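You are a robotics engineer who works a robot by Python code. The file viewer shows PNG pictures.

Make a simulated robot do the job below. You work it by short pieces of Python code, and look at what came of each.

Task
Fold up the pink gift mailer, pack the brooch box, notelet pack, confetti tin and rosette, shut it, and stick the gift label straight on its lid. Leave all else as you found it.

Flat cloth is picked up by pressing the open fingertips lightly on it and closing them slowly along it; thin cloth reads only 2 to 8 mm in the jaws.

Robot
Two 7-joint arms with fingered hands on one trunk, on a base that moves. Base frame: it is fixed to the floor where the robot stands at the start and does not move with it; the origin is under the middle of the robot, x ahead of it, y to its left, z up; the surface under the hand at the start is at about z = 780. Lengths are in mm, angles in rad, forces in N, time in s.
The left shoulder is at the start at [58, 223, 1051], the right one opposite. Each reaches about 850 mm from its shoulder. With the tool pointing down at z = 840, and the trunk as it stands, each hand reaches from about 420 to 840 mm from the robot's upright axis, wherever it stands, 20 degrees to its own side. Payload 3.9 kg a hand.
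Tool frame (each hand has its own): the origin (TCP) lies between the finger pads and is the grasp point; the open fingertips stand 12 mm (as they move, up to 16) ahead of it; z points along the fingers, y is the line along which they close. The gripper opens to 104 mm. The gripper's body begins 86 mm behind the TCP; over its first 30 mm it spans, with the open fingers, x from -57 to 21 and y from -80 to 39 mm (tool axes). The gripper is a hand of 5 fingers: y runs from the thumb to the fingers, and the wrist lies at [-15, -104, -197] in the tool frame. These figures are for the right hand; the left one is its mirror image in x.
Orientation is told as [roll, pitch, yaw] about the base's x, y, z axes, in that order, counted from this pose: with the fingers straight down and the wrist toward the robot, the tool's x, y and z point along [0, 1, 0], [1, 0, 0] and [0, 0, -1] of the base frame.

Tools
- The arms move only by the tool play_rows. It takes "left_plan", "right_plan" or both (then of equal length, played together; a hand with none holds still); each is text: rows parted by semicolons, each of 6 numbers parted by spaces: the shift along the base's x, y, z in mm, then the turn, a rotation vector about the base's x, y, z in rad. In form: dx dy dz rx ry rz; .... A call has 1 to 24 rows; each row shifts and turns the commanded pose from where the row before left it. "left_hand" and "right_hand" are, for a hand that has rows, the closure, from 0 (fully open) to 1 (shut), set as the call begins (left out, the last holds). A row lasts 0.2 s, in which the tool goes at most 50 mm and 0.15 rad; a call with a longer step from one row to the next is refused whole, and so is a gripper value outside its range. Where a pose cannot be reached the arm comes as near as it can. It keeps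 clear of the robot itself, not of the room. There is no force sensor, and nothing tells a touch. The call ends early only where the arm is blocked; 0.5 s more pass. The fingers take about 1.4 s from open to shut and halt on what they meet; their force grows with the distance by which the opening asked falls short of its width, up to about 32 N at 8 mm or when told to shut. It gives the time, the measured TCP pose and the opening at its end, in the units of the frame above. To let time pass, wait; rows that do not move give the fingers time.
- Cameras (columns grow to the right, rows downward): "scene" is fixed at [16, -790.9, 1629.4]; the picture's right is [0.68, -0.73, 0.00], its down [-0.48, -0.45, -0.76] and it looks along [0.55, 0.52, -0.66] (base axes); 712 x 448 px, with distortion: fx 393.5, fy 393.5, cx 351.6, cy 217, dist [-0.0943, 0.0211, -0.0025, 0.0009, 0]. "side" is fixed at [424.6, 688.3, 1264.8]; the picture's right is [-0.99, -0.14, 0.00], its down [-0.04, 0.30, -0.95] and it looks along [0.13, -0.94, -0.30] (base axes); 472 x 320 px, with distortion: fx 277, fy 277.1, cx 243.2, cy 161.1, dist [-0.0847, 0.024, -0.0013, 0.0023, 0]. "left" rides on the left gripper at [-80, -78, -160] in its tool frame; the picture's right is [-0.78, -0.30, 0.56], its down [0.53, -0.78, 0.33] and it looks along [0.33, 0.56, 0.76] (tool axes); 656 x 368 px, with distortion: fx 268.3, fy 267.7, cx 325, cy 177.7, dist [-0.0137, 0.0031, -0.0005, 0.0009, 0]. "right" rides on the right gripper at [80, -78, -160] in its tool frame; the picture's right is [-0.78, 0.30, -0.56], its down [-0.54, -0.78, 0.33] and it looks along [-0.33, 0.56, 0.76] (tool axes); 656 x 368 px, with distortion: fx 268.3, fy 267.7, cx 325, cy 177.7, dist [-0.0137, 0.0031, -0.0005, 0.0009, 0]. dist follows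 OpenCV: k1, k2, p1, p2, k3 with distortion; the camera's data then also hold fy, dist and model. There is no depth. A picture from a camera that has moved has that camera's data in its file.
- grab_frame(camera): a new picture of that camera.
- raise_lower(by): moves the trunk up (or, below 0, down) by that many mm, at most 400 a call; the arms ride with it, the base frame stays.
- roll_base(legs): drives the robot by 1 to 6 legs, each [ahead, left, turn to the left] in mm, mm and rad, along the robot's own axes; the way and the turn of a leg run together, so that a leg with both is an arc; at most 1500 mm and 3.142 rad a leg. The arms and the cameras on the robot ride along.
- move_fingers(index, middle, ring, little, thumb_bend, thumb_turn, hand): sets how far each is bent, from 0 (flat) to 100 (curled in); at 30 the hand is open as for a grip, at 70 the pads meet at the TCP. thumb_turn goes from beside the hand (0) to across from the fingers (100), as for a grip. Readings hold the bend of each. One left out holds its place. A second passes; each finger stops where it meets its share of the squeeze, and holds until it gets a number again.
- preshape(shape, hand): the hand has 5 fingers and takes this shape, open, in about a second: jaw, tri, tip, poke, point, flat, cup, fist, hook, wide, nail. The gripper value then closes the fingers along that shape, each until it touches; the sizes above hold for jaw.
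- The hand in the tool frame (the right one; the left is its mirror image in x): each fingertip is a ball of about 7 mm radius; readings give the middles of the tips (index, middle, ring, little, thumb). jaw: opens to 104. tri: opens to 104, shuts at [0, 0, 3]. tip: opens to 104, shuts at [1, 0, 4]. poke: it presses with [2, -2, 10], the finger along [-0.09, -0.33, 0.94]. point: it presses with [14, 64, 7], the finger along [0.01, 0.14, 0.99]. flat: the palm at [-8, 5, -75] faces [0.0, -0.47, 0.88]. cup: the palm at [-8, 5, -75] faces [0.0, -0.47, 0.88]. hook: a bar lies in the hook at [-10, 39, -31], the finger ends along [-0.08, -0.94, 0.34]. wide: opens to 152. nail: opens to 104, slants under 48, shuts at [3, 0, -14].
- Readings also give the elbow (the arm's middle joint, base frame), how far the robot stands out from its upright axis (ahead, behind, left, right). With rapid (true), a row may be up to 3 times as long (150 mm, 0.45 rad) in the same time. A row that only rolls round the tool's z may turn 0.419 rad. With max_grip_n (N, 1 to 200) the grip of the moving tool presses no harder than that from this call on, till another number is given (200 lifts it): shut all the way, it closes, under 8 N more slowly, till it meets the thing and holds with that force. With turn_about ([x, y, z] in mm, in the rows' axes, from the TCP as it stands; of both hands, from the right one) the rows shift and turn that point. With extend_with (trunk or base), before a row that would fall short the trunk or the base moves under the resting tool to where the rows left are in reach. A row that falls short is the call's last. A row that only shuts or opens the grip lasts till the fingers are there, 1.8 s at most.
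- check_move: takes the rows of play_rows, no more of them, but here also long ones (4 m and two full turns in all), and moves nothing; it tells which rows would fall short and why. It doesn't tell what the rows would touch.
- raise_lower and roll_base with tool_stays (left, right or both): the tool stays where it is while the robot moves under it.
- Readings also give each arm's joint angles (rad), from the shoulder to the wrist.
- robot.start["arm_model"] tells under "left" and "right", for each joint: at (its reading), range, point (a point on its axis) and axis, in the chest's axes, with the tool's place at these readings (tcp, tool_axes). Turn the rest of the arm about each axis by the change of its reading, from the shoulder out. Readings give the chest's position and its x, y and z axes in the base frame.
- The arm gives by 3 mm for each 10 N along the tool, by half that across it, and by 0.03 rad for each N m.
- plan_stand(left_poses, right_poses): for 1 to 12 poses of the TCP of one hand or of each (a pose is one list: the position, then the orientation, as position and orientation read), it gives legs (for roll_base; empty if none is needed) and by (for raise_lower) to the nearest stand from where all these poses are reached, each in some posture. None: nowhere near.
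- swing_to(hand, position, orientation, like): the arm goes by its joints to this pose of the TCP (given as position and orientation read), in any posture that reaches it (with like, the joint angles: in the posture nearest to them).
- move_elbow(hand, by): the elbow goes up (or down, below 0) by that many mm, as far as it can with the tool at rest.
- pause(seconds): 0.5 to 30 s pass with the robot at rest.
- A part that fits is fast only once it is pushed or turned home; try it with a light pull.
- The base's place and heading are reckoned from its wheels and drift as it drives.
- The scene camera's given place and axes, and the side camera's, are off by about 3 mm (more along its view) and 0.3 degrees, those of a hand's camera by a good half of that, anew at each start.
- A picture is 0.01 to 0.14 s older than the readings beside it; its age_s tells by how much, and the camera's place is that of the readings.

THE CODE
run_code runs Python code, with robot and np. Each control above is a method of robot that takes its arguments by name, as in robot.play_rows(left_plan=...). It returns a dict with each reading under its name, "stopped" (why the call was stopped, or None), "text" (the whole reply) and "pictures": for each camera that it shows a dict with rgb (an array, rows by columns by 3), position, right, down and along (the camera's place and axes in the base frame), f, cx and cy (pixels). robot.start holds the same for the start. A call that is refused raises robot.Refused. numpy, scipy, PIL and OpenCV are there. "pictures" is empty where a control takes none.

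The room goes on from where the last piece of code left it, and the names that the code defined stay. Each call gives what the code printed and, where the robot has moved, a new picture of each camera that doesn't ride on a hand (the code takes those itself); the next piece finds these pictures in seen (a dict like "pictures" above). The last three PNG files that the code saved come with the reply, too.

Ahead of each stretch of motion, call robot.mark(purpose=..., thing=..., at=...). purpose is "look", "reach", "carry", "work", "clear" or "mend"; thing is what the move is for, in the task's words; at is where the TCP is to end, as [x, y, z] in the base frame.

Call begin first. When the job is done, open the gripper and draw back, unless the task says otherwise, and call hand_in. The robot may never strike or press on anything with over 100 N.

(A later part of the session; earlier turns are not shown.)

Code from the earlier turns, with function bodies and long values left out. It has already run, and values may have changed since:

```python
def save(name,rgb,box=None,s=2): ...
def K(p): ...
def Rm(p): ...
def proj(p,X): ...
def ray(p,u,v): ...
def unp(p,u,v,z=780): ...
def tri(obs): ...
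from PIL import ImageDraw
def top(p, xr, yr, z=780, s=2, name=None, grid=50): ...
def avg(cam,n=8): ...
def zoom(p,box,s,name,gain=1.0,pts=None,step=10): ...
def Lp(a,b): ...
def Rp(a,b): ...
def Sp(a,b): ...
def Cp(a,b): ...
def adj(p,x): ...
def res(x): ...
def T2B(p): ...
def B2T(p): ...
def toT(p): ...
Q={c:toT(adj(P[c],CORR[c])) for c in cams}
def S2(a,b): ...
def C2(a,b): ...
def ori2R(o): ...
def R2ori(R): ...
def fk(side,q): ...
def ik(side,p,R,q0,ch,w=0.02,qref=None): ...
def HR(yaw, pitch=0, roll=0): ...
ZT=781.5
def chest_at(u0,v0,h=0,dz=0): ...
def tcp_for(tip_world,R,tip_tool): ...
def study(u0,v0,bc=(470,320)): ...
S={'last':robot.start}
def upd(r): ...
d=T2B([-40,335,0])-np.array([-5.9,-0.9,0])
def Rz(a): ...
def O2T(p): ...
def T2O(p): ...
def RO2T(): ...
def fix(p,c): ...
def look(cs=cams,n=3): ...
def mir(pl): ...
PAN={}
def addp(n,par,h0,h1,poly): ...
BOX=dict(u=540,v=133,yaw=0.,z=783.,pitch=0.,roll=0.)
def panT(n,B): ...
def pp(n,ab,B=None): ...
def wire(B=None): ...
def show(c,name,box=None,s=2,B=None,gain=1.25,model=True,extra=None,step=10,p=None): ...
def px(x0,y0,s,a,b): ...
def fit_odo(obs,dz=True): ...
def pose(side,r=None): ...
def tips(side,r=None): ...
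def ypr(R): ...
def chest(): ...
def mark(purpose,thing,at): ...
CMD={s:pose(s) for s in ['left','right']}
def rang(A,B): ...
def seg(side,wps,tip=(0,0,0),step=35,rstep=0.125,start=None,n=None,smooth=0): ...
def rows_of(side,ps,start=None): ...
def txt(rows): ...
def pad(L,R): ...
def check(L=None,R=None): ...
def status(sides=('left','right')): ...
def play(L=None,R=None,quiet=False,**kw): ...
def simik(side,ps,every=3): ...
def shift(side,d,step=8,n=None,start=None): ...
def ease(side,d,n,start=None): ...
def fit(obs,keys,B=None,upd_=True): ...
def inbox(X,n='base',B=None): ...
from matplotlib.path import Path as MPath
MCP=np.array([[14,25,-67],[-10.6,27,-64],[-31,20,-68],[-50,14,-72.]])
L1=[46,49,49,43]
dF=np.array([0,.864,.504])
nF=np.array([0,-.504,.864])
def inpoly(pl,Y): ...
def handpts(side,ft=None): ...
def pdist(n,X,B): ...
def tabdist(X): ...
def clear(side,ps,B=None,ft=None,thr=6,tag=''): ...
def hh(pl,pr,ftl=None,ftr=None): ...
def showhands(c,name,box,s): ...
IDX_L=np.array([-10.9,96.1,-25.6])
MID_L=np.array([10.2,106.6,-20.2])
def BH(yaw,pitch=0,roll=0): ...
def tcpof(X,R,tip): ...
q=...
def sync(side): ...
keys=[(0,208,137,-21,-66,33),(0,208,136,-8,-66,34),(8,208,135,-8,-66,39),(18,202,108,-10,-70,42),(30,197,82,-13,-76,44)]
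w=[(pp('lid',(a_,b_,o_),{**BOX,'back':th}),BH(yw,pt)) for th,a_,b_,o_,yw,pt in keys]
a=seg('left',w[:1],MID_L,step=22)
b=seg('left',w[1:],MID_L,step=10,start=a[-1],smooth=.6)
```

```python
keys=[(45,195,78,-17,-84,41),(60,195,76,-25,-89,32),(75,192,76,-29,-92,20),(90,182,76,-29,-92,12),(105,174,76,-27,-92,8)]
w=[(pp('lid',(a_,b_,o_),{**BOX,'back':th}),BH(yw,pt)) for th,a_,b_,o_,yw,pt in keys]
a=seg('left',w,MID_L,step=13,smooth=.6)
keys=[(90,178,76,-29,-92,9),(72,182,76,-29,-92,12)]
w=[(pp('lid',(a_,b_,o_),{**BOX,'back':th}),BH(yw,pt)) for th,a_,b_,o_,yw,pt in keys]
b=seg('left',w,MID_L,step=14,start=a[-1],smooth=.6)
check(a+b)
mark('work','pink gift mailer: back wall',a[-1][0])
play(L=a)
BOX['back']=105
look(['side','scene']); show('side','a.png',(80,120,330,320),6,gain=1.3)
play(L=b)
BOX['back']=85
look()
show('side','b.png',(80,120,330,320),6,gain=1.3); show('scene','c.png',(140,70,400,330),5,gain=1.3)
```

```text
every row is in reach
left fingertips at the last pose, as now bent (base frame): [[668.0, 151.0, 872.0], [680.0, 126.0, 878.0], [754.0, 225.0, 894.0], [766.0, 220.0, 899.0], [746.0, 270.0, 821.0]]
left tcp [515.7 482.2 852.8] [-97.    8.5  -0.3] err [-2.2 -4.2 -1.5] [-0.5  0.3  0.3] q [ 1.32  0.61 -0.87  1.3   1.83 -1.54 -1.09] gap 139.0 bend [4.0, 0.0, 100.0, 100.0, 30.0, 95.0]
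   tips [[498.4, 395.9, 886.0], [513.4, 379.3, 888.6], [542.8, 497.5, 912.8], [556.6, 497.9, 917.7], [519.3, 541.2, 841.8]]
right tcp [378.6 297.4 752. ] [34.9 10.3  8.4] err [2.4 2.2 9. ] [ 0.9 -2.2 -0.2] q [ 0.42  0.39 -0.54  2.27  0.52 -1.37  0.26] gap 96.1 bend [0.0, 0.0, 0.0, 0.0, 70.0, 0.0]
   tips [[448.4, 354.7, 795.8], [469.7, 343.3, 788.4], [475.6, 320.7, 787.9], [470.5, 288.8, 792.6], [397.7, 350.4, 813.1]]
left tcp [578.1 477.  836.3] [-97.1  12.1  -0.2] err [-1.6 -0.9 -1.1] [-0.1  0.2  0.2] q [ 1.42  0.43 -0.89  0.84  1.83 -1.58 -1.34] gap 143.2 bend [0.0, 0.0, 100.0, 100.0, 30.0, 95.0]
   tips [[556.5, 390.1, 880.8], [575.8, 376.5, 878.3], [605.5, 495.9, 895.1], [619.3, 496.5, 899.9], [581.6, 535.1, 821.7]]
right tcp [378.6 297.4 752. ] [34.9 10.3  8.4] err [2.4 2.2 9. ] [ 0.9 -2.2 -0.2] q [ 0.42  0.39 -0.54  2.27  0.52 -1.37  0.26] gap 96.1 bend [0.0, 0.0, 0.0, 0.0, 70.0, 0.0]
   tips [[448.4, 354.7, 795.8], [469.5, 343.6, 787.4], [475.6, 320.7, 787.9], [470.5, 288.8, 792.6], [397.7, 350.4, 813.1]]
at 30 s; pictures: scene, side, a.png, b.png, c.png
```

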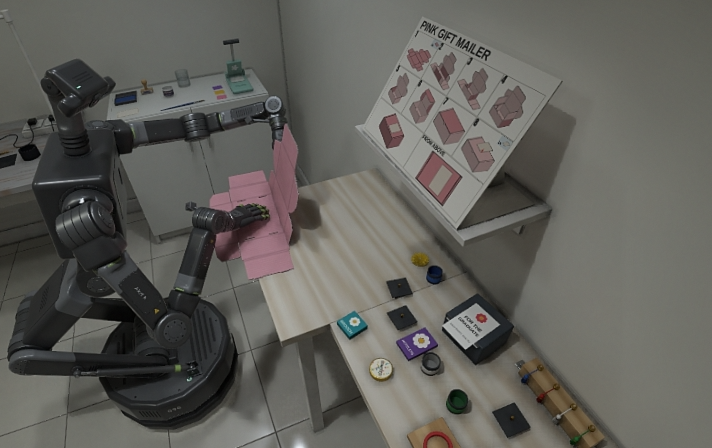

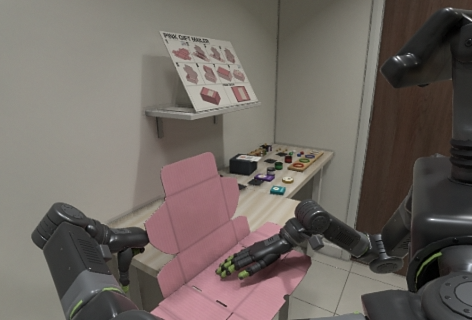

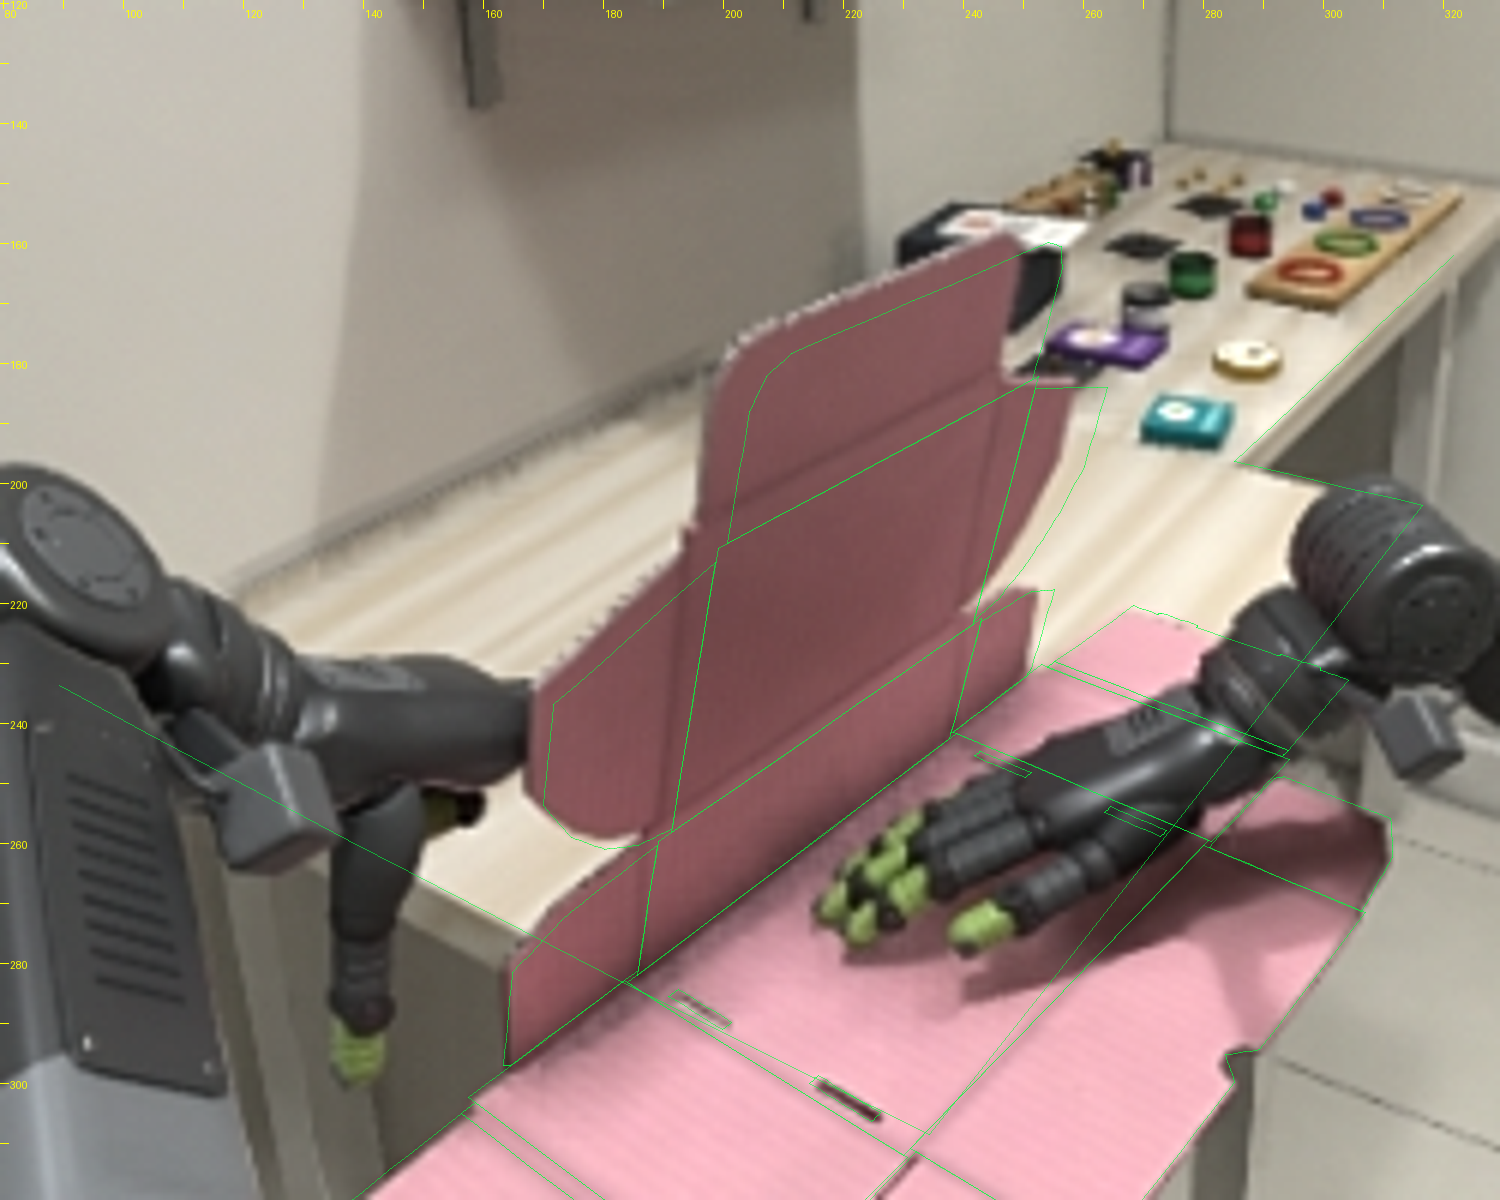

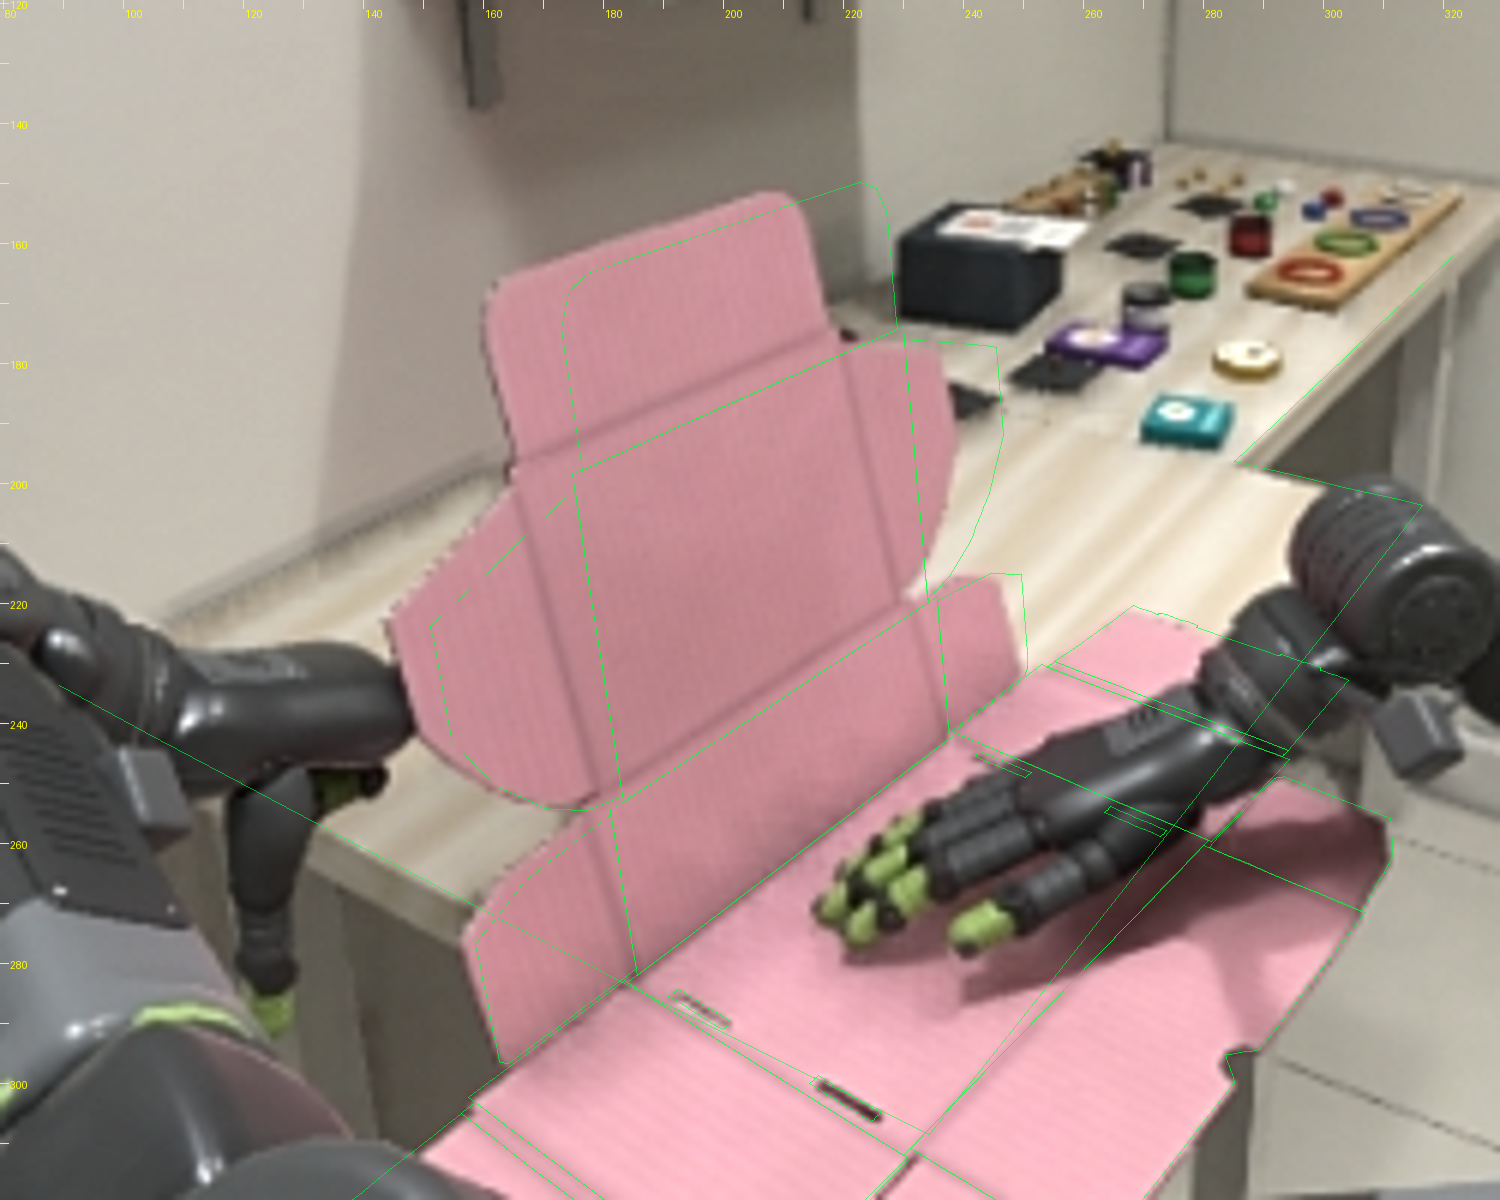

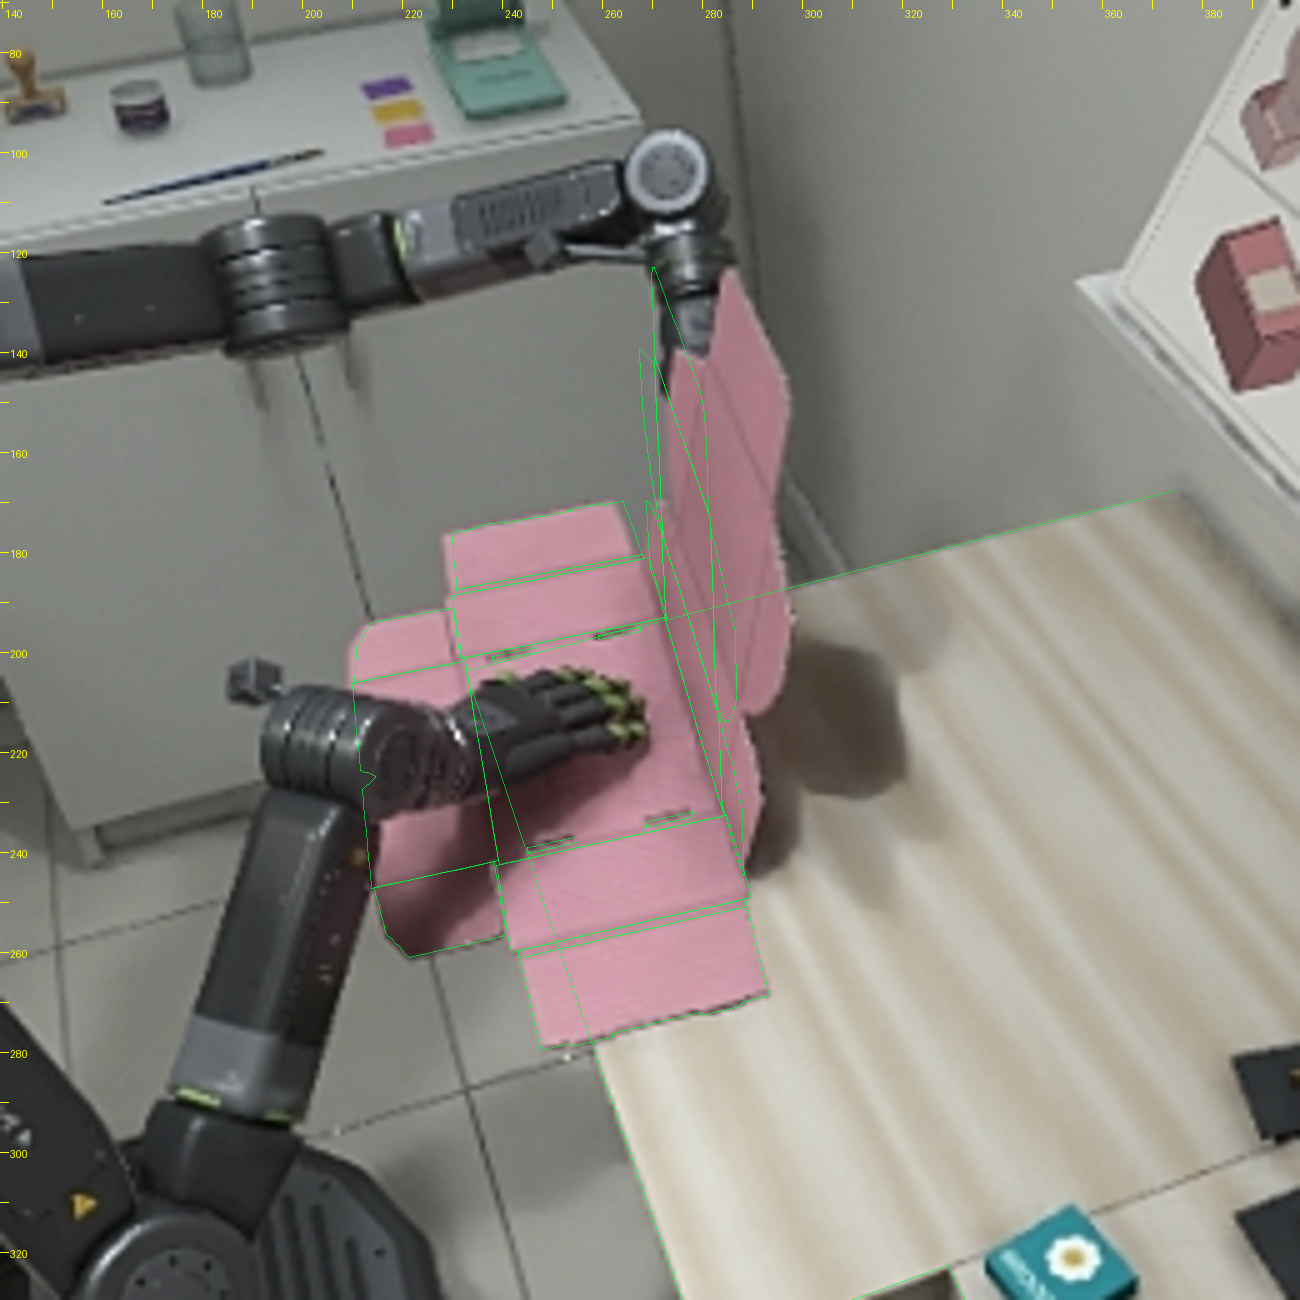

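```python
o=[('side',px(80,120,6,*q),n,ab) for q,n,ab in [((512,465),'lid',(288,97)),((838,328),'lid',(288,-97)),((905,600),'lid',(149,-97)),((600,800),'lid',(149,97)),((463,938),'earBL',(131,172.5)),((998,574),'earBR',(131,-172.5))]]
fit(o,['back','lid'])
o=[('side',px(80,120,6,*q),n,ab) for q,n,ab in [((688,525),'lid',(288,97)),((1000,368),'lid',(288,-97)),((1036,588),'earBR',(131,-172.5))]]
fit(o,['back'],upd_=False)
clear('left',pose('left'),thr=20)
print(inbox(tips('left'),'lid').round(0))
show('side','b.png',(80,120,330,320),6,gain=1.3); show('left','a.png',None,2)
```

```text
{'back': 74.6, 'lid': 0.2} res [-0.5, -0.1, 0.4, -0.8, 0.1, -0.2, 0.1, -1.1, -0.8, -0.3, 1.1, -0.3]
{'back': 100.4} res [-0.7, 0.1, 1.3, -1.3, 1.8, -0.5]
 | lid:idxD 4o; dustL:idxP -4o
[[176.  87. -13.]
 [179.  75. -33.]
 [200. 197. -47.]
 [208. 199. -59.]
 [122. 234. -39.]]
at 30 s; pictures: b.png, a.png
```

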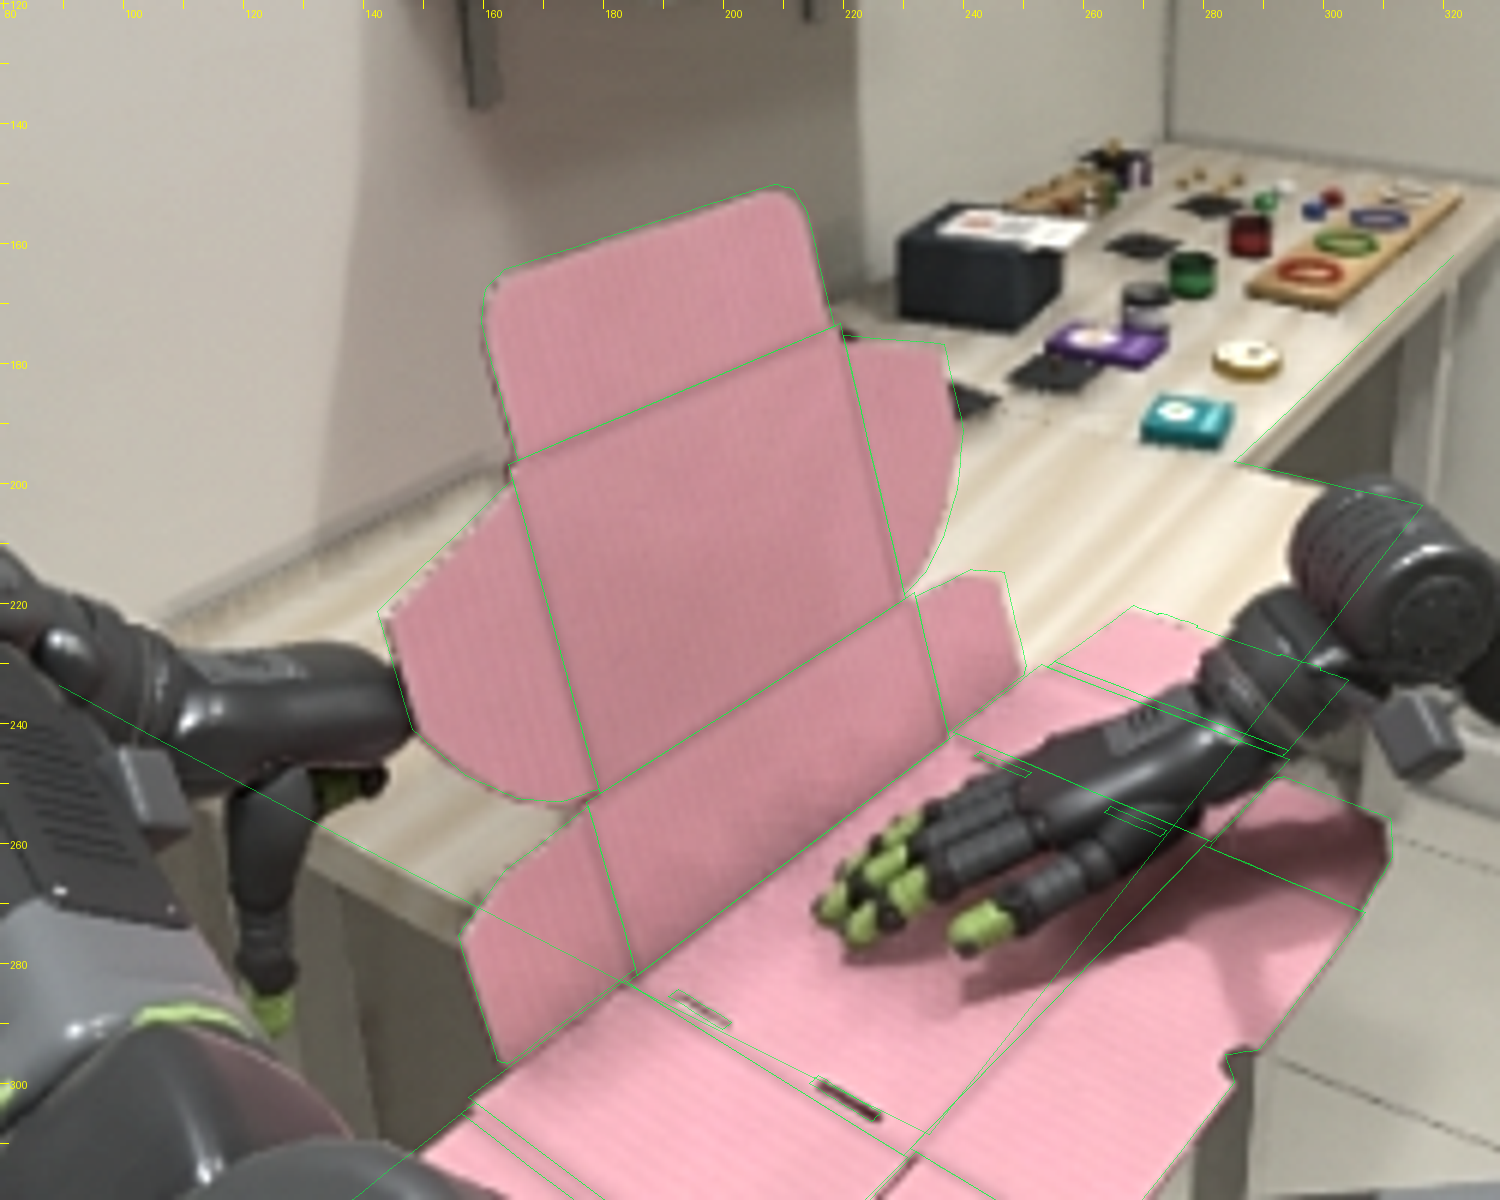

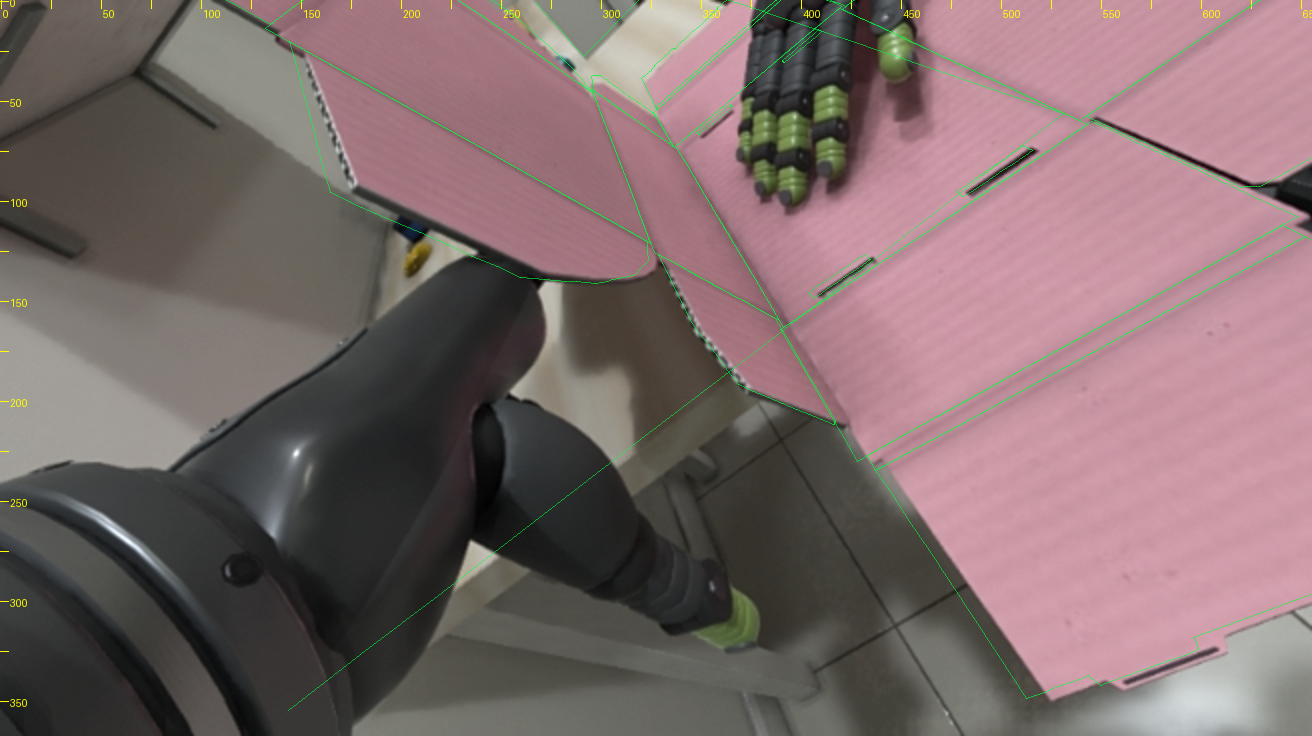

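```python
sync('left')
keys=[(90,180,76,-27,-92,9),(105,174,76,-27,-92,7),(118,170,76,-26,-92,5),(127,168,76,-25,-92,4)]
w=[(pp('lid',(a_,b_,o_),{**BOX,'back':th}),BH(yw,pt)) for th,a_,b_,o_,yw,pt in keys]
a=seg('left',w,MID_L,step=13,smooth=.6)
keys=[(110,172,76,-27,-92,6),(95,176,76,-29,-92,7),(80,178,78,-31,-92,7)]
w=[(pp('lid',(a_,b_,o_),{**BOX,'back':th}),BH(yw,pt)) for th,a_,b_,o_,yw,pt in keys]
b=seg('left',w,MID_L,step=15,start=a[-1],smooth=.6)
clear('left',a[-1],{**BOX,'back':125},thr=15); clear('right',pose('right'),{**BOX,'back':130},thr=25)
mark('work','pink gift mailer: back wall',a[-1][0])
play(L=a)
BOX['back']=123
look(['side','scene']); Qh=dict(Q); show('side','a.png',(80,120,330,320),6,gain=1.3)
play(L=b)
BOX['back']=90
look()
show('side','b.png',(80,120,330,320),6,gain=1.3); show('left','c.png',None,2)
```

```text
| lid:idxTIP -1o; dustL:idxD 1o
 | base:midTIP -3i; front:thumbB 25i; back:litTIP 13i; lid:wrist 23i; tuck:wrist 23i; dustR:wrist 17i; TABLE:midTIP -1
left tcp [480.6 490.6 848.9] [-97.2   4.5  -0.2] err [ 0.1 -1.5  1.2] [-0.4  0.3  0.2] q [ 1.29  0.7  -0.9   1.5   1.81 -1.51 -0.99] gap 142.0 bend [1.0, 0.0, 100.0, 100.0, 30.0, 95.0]
   tips [[457.3, 400.8, 879.8], [477.7, 385.5, 877.3], [507.2, 501.6, 910.1], [520.9, 501.6, 915.1], [484.4, 550.2, 842.2]]
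right tcp [378.5 297.4 752.1] [34.8 10.2  8.4] err [2.3 2.1 9.1] [ 0.8 -2.1 -0.3] q [ 0.42  0.39 -0.54  2.27  0.52 -1.37  0.26] gap 96.1 bend [0.0, 0.0, 0.0, 0.0, 70.0, 0.0]
   tips [[448.5, 354.6, 795.8], [468.5, 344.6, 789.5], [475.6, 320.5, 787.8], [470.5, 288.7, 792.6], [397.8, 350.4, 813.2]]
left tcp [567.1 484.4 850. ] [-97.3   7.   -0.5] err [-0.4  0.1  0.2] [0.1 0.5 0.1] q [ 1.43  0.46 -0.9   0.96  1.78 -1.61 -1.24] gap 145.5 bend [0.0, 0.0, 100.0, 100.0, 30.0, 95.0]
   tips [[543.2, 392.5, 887.4], [564.3, 380.6, 882.9], [594.3, 498.0, 910.4], [608.0, 498.1, 915.3], [570.9, 543.6, 840.7]]
right tcp [378.8 297.5 751.9] [34.9 10.3  8.5] err [2.6 2.2 8.9] [ 1.  -2.2 -0.2] q [ 0.42  0.39 -0.54  2.27  0.52 -1.37  0.26] gap 96.1 bend [0.0, 0.0, 0.0, 0.0, 70.0, 0.0]
   tips [[448.6, 354.7, 795.8], [469.4, 344.6, 788.2], [475.8, 320.8, 787.7], [470.7, 288.9, 792.4], [397.9, 350.4, 813.1]]
at 34 s; pictures: scene, side, a.png, b.png, c.png
```

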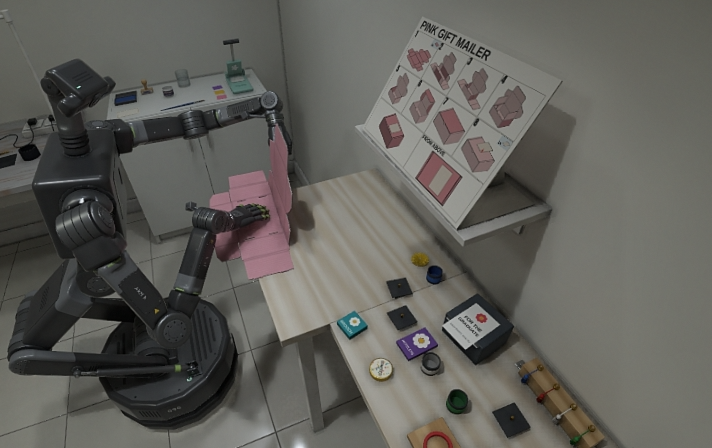

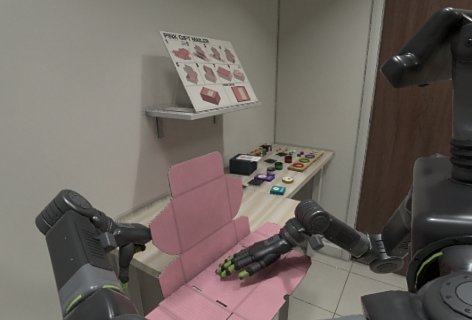

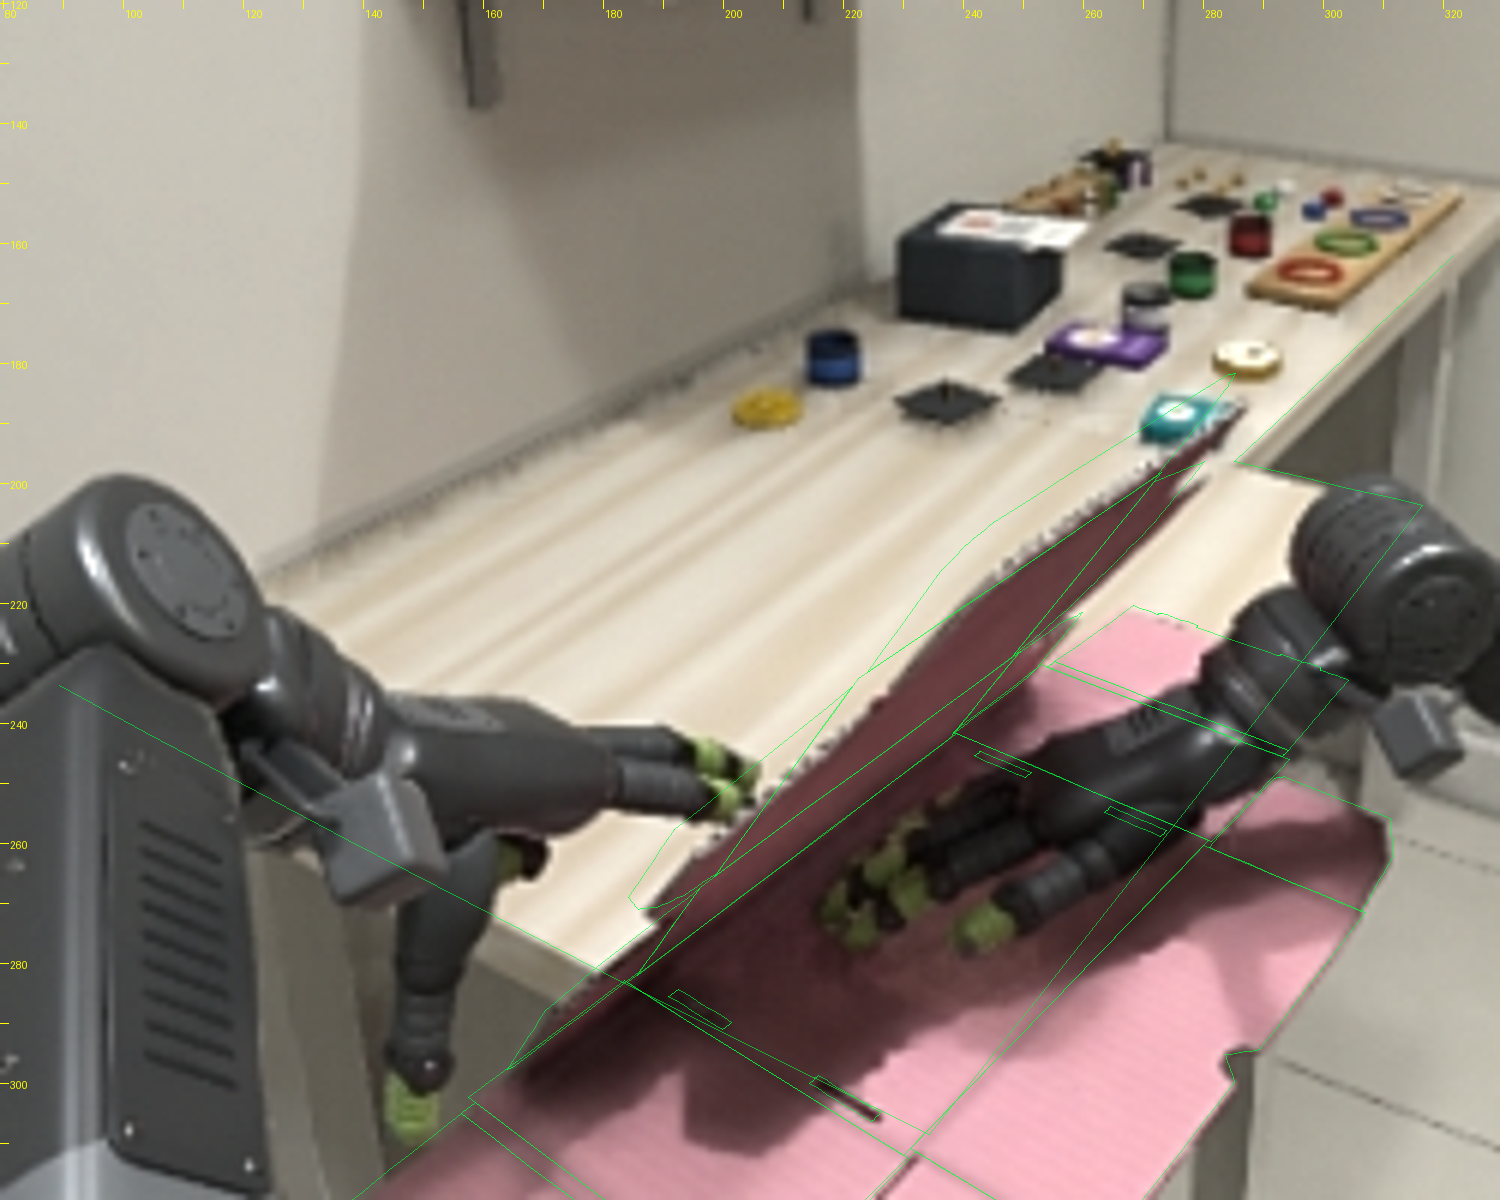

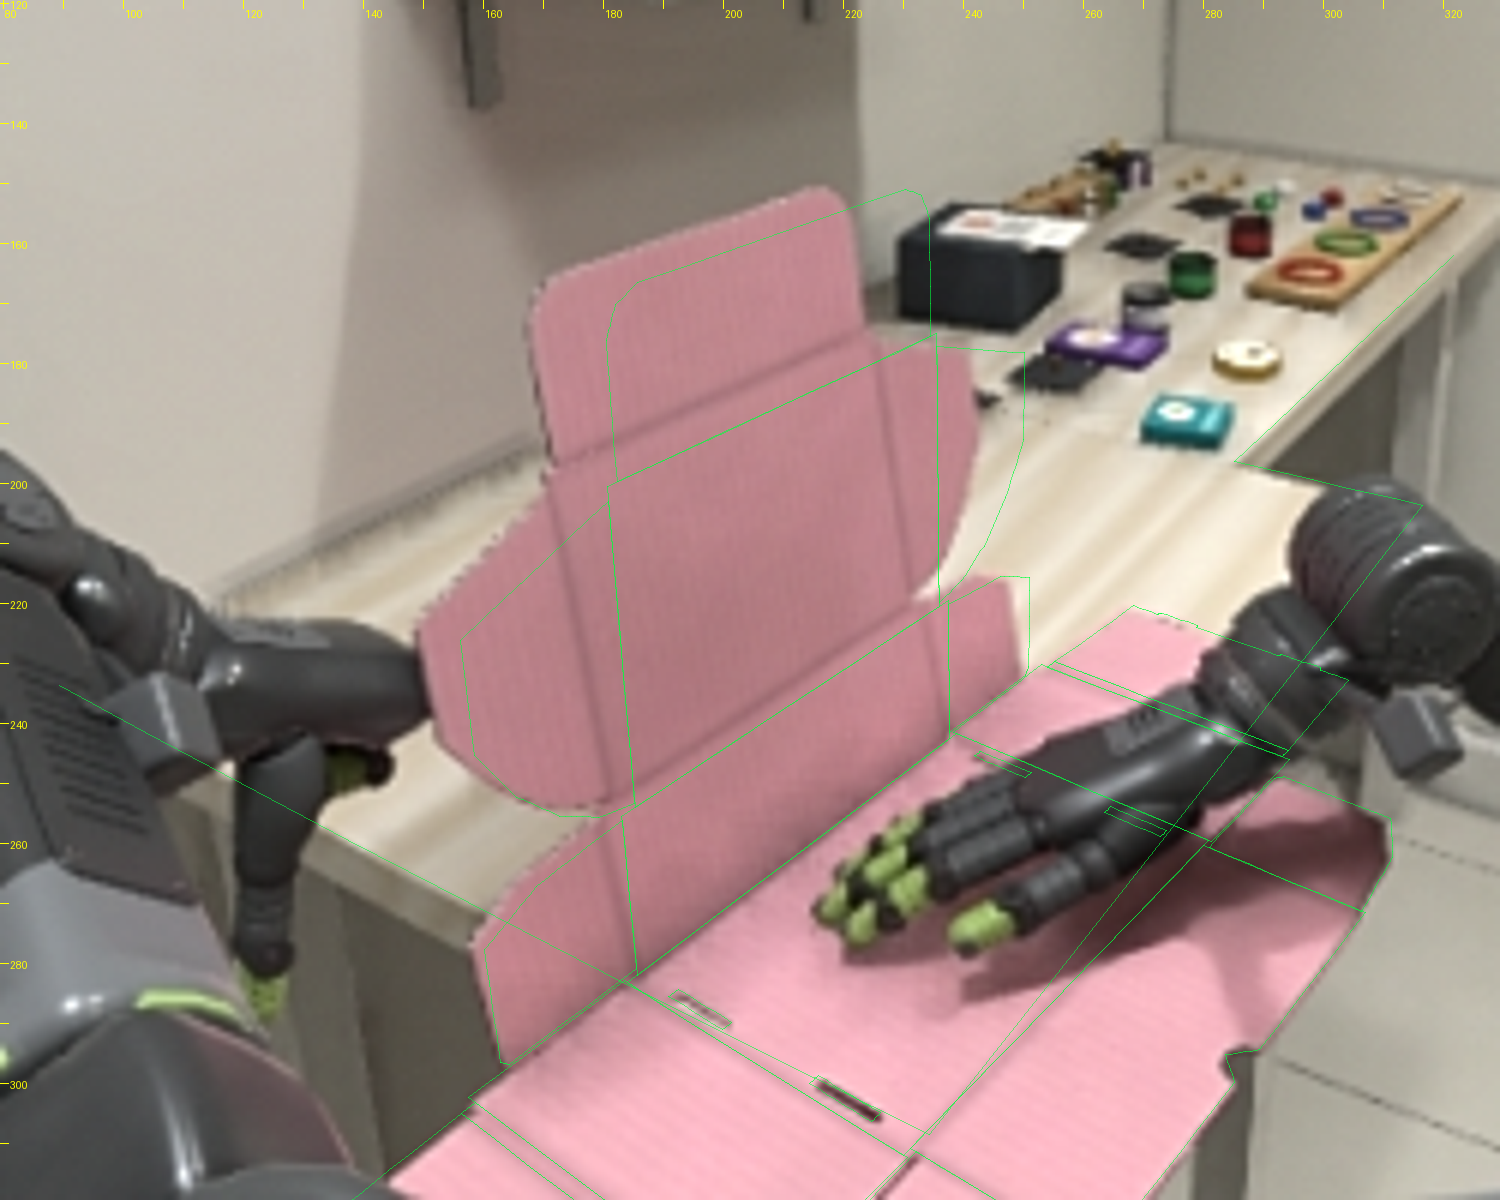

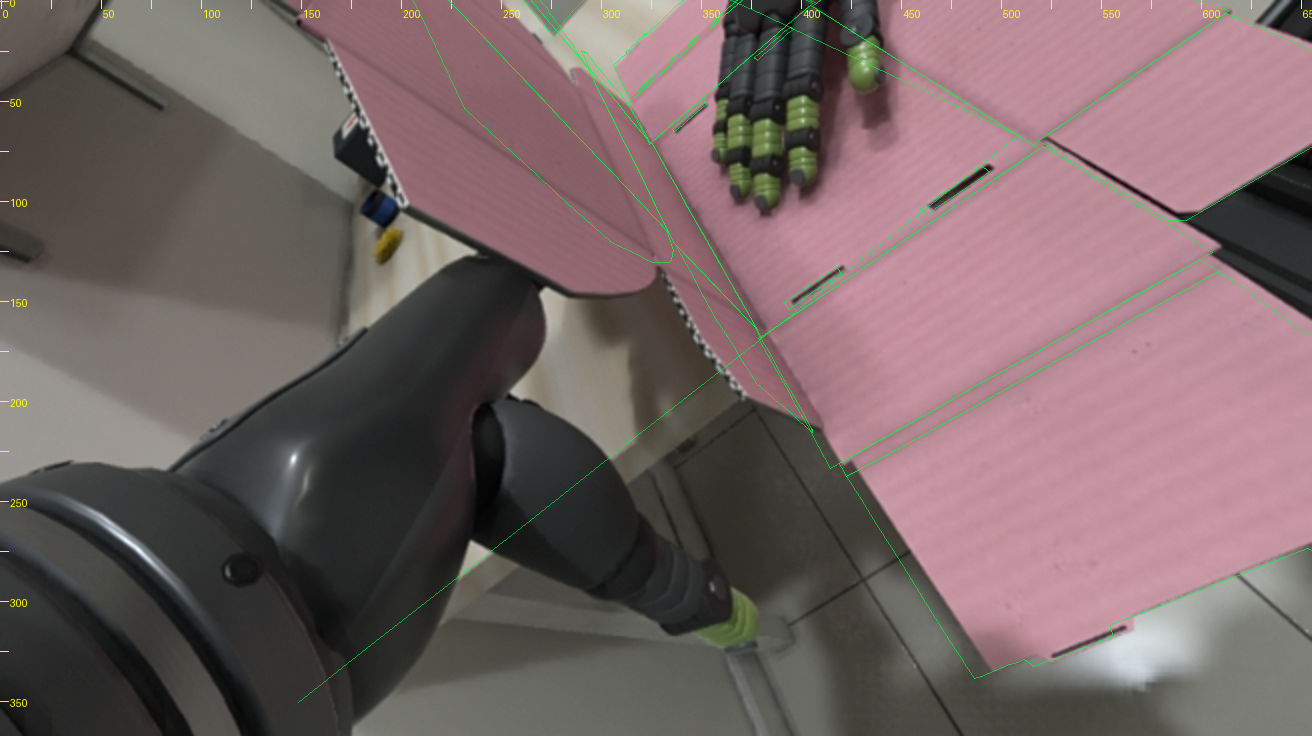

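```python
o=[('side',px(80,120,6,*q),n,ab) for q,n,ab in [((548,465),'lid',(288,97)),((873,333),'lid',(288,-97)),((915,600),'lid',(149,-97)),((470,938),'earBL',(131,172.5)),((1008,577),'earBR',(131,-172.5))]]
fit(o,['back']); clear('left',pose('left'),thr=20)
keys=[(70,178,80,-31,-91,12),(58,176,84,-30,-90,19)]
w=[(pp('lid',(a_,b_,o_),{**BOX,'back':th}),BH(yw,pt)) for th,a_,b_,o_,yw,pt in keys]
b=seg('left',w,MID_L,step=12,smooth=.6); check(b)
mark('clear','pink gift mailer: back wall',b[-1][0])
play(L=b)
BOX['back']=70
look()
show('side','b.png',(80,120,330,320),6,gain=1.3); show('left','c.png',None,2)
```

```text
{'back': 80.4} res [-0.7, 0.4, 0.3, -1.6, 0.5, 0.1, -0.4, 0.3, 1.0, -0.6]
 | lid:idxD 1o; dustL:idxP -6o
every row is in reach
left fingertips at the last pose, as now bent (base frame): [[687.0, 143.0, 858.0], [702.0, 125.0, 855.0], [773.0, 227.0, 857.0], [786.0, 223.0, 861.0], [760.0, 264.0, 780.0]]
left tcp [595.1 474.9 802.3] [-95.3  19.3  -0.4] err [-0.3 -3.4  0.1] [-0.2  0.4 -0. ] q [ 1.38  0.34 -0.82  0.6   1.85 -1.58 -1.52] gap 143.6 bend [0.0, 0.0, 100.0, 100.0, 30.0, 95.0]
   tips [[575.7, 394.5, 857.2], [596.6, 380.4, 856.5], [622.8, 501.8, 857.8], [636.6, 503.4, 862.1], [596.5, 530.9, 780.6]]
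right tcp [379.  297.6 751.8] [34.9 10.2  8.4] err [2.8 2.3 8.8] [ 0.8 -2.1 -0.2] q [ 0.42  0.39 -0.54  2.27  0.52 -1.37  0.26] gap 96.1 bend [0.0, 0.0, 0.0, 0.0, 70.0, 0.0]
   tips [[448.8, 354.9, 795.5], [468.9, 345.0, 788.3], [474.9, 321.7, 787.0], [470.9, 289.0, 792.3], [398.1, 350.6, 812.9]]
at 35 s; pictures: scene, side, b.png, c.png
```

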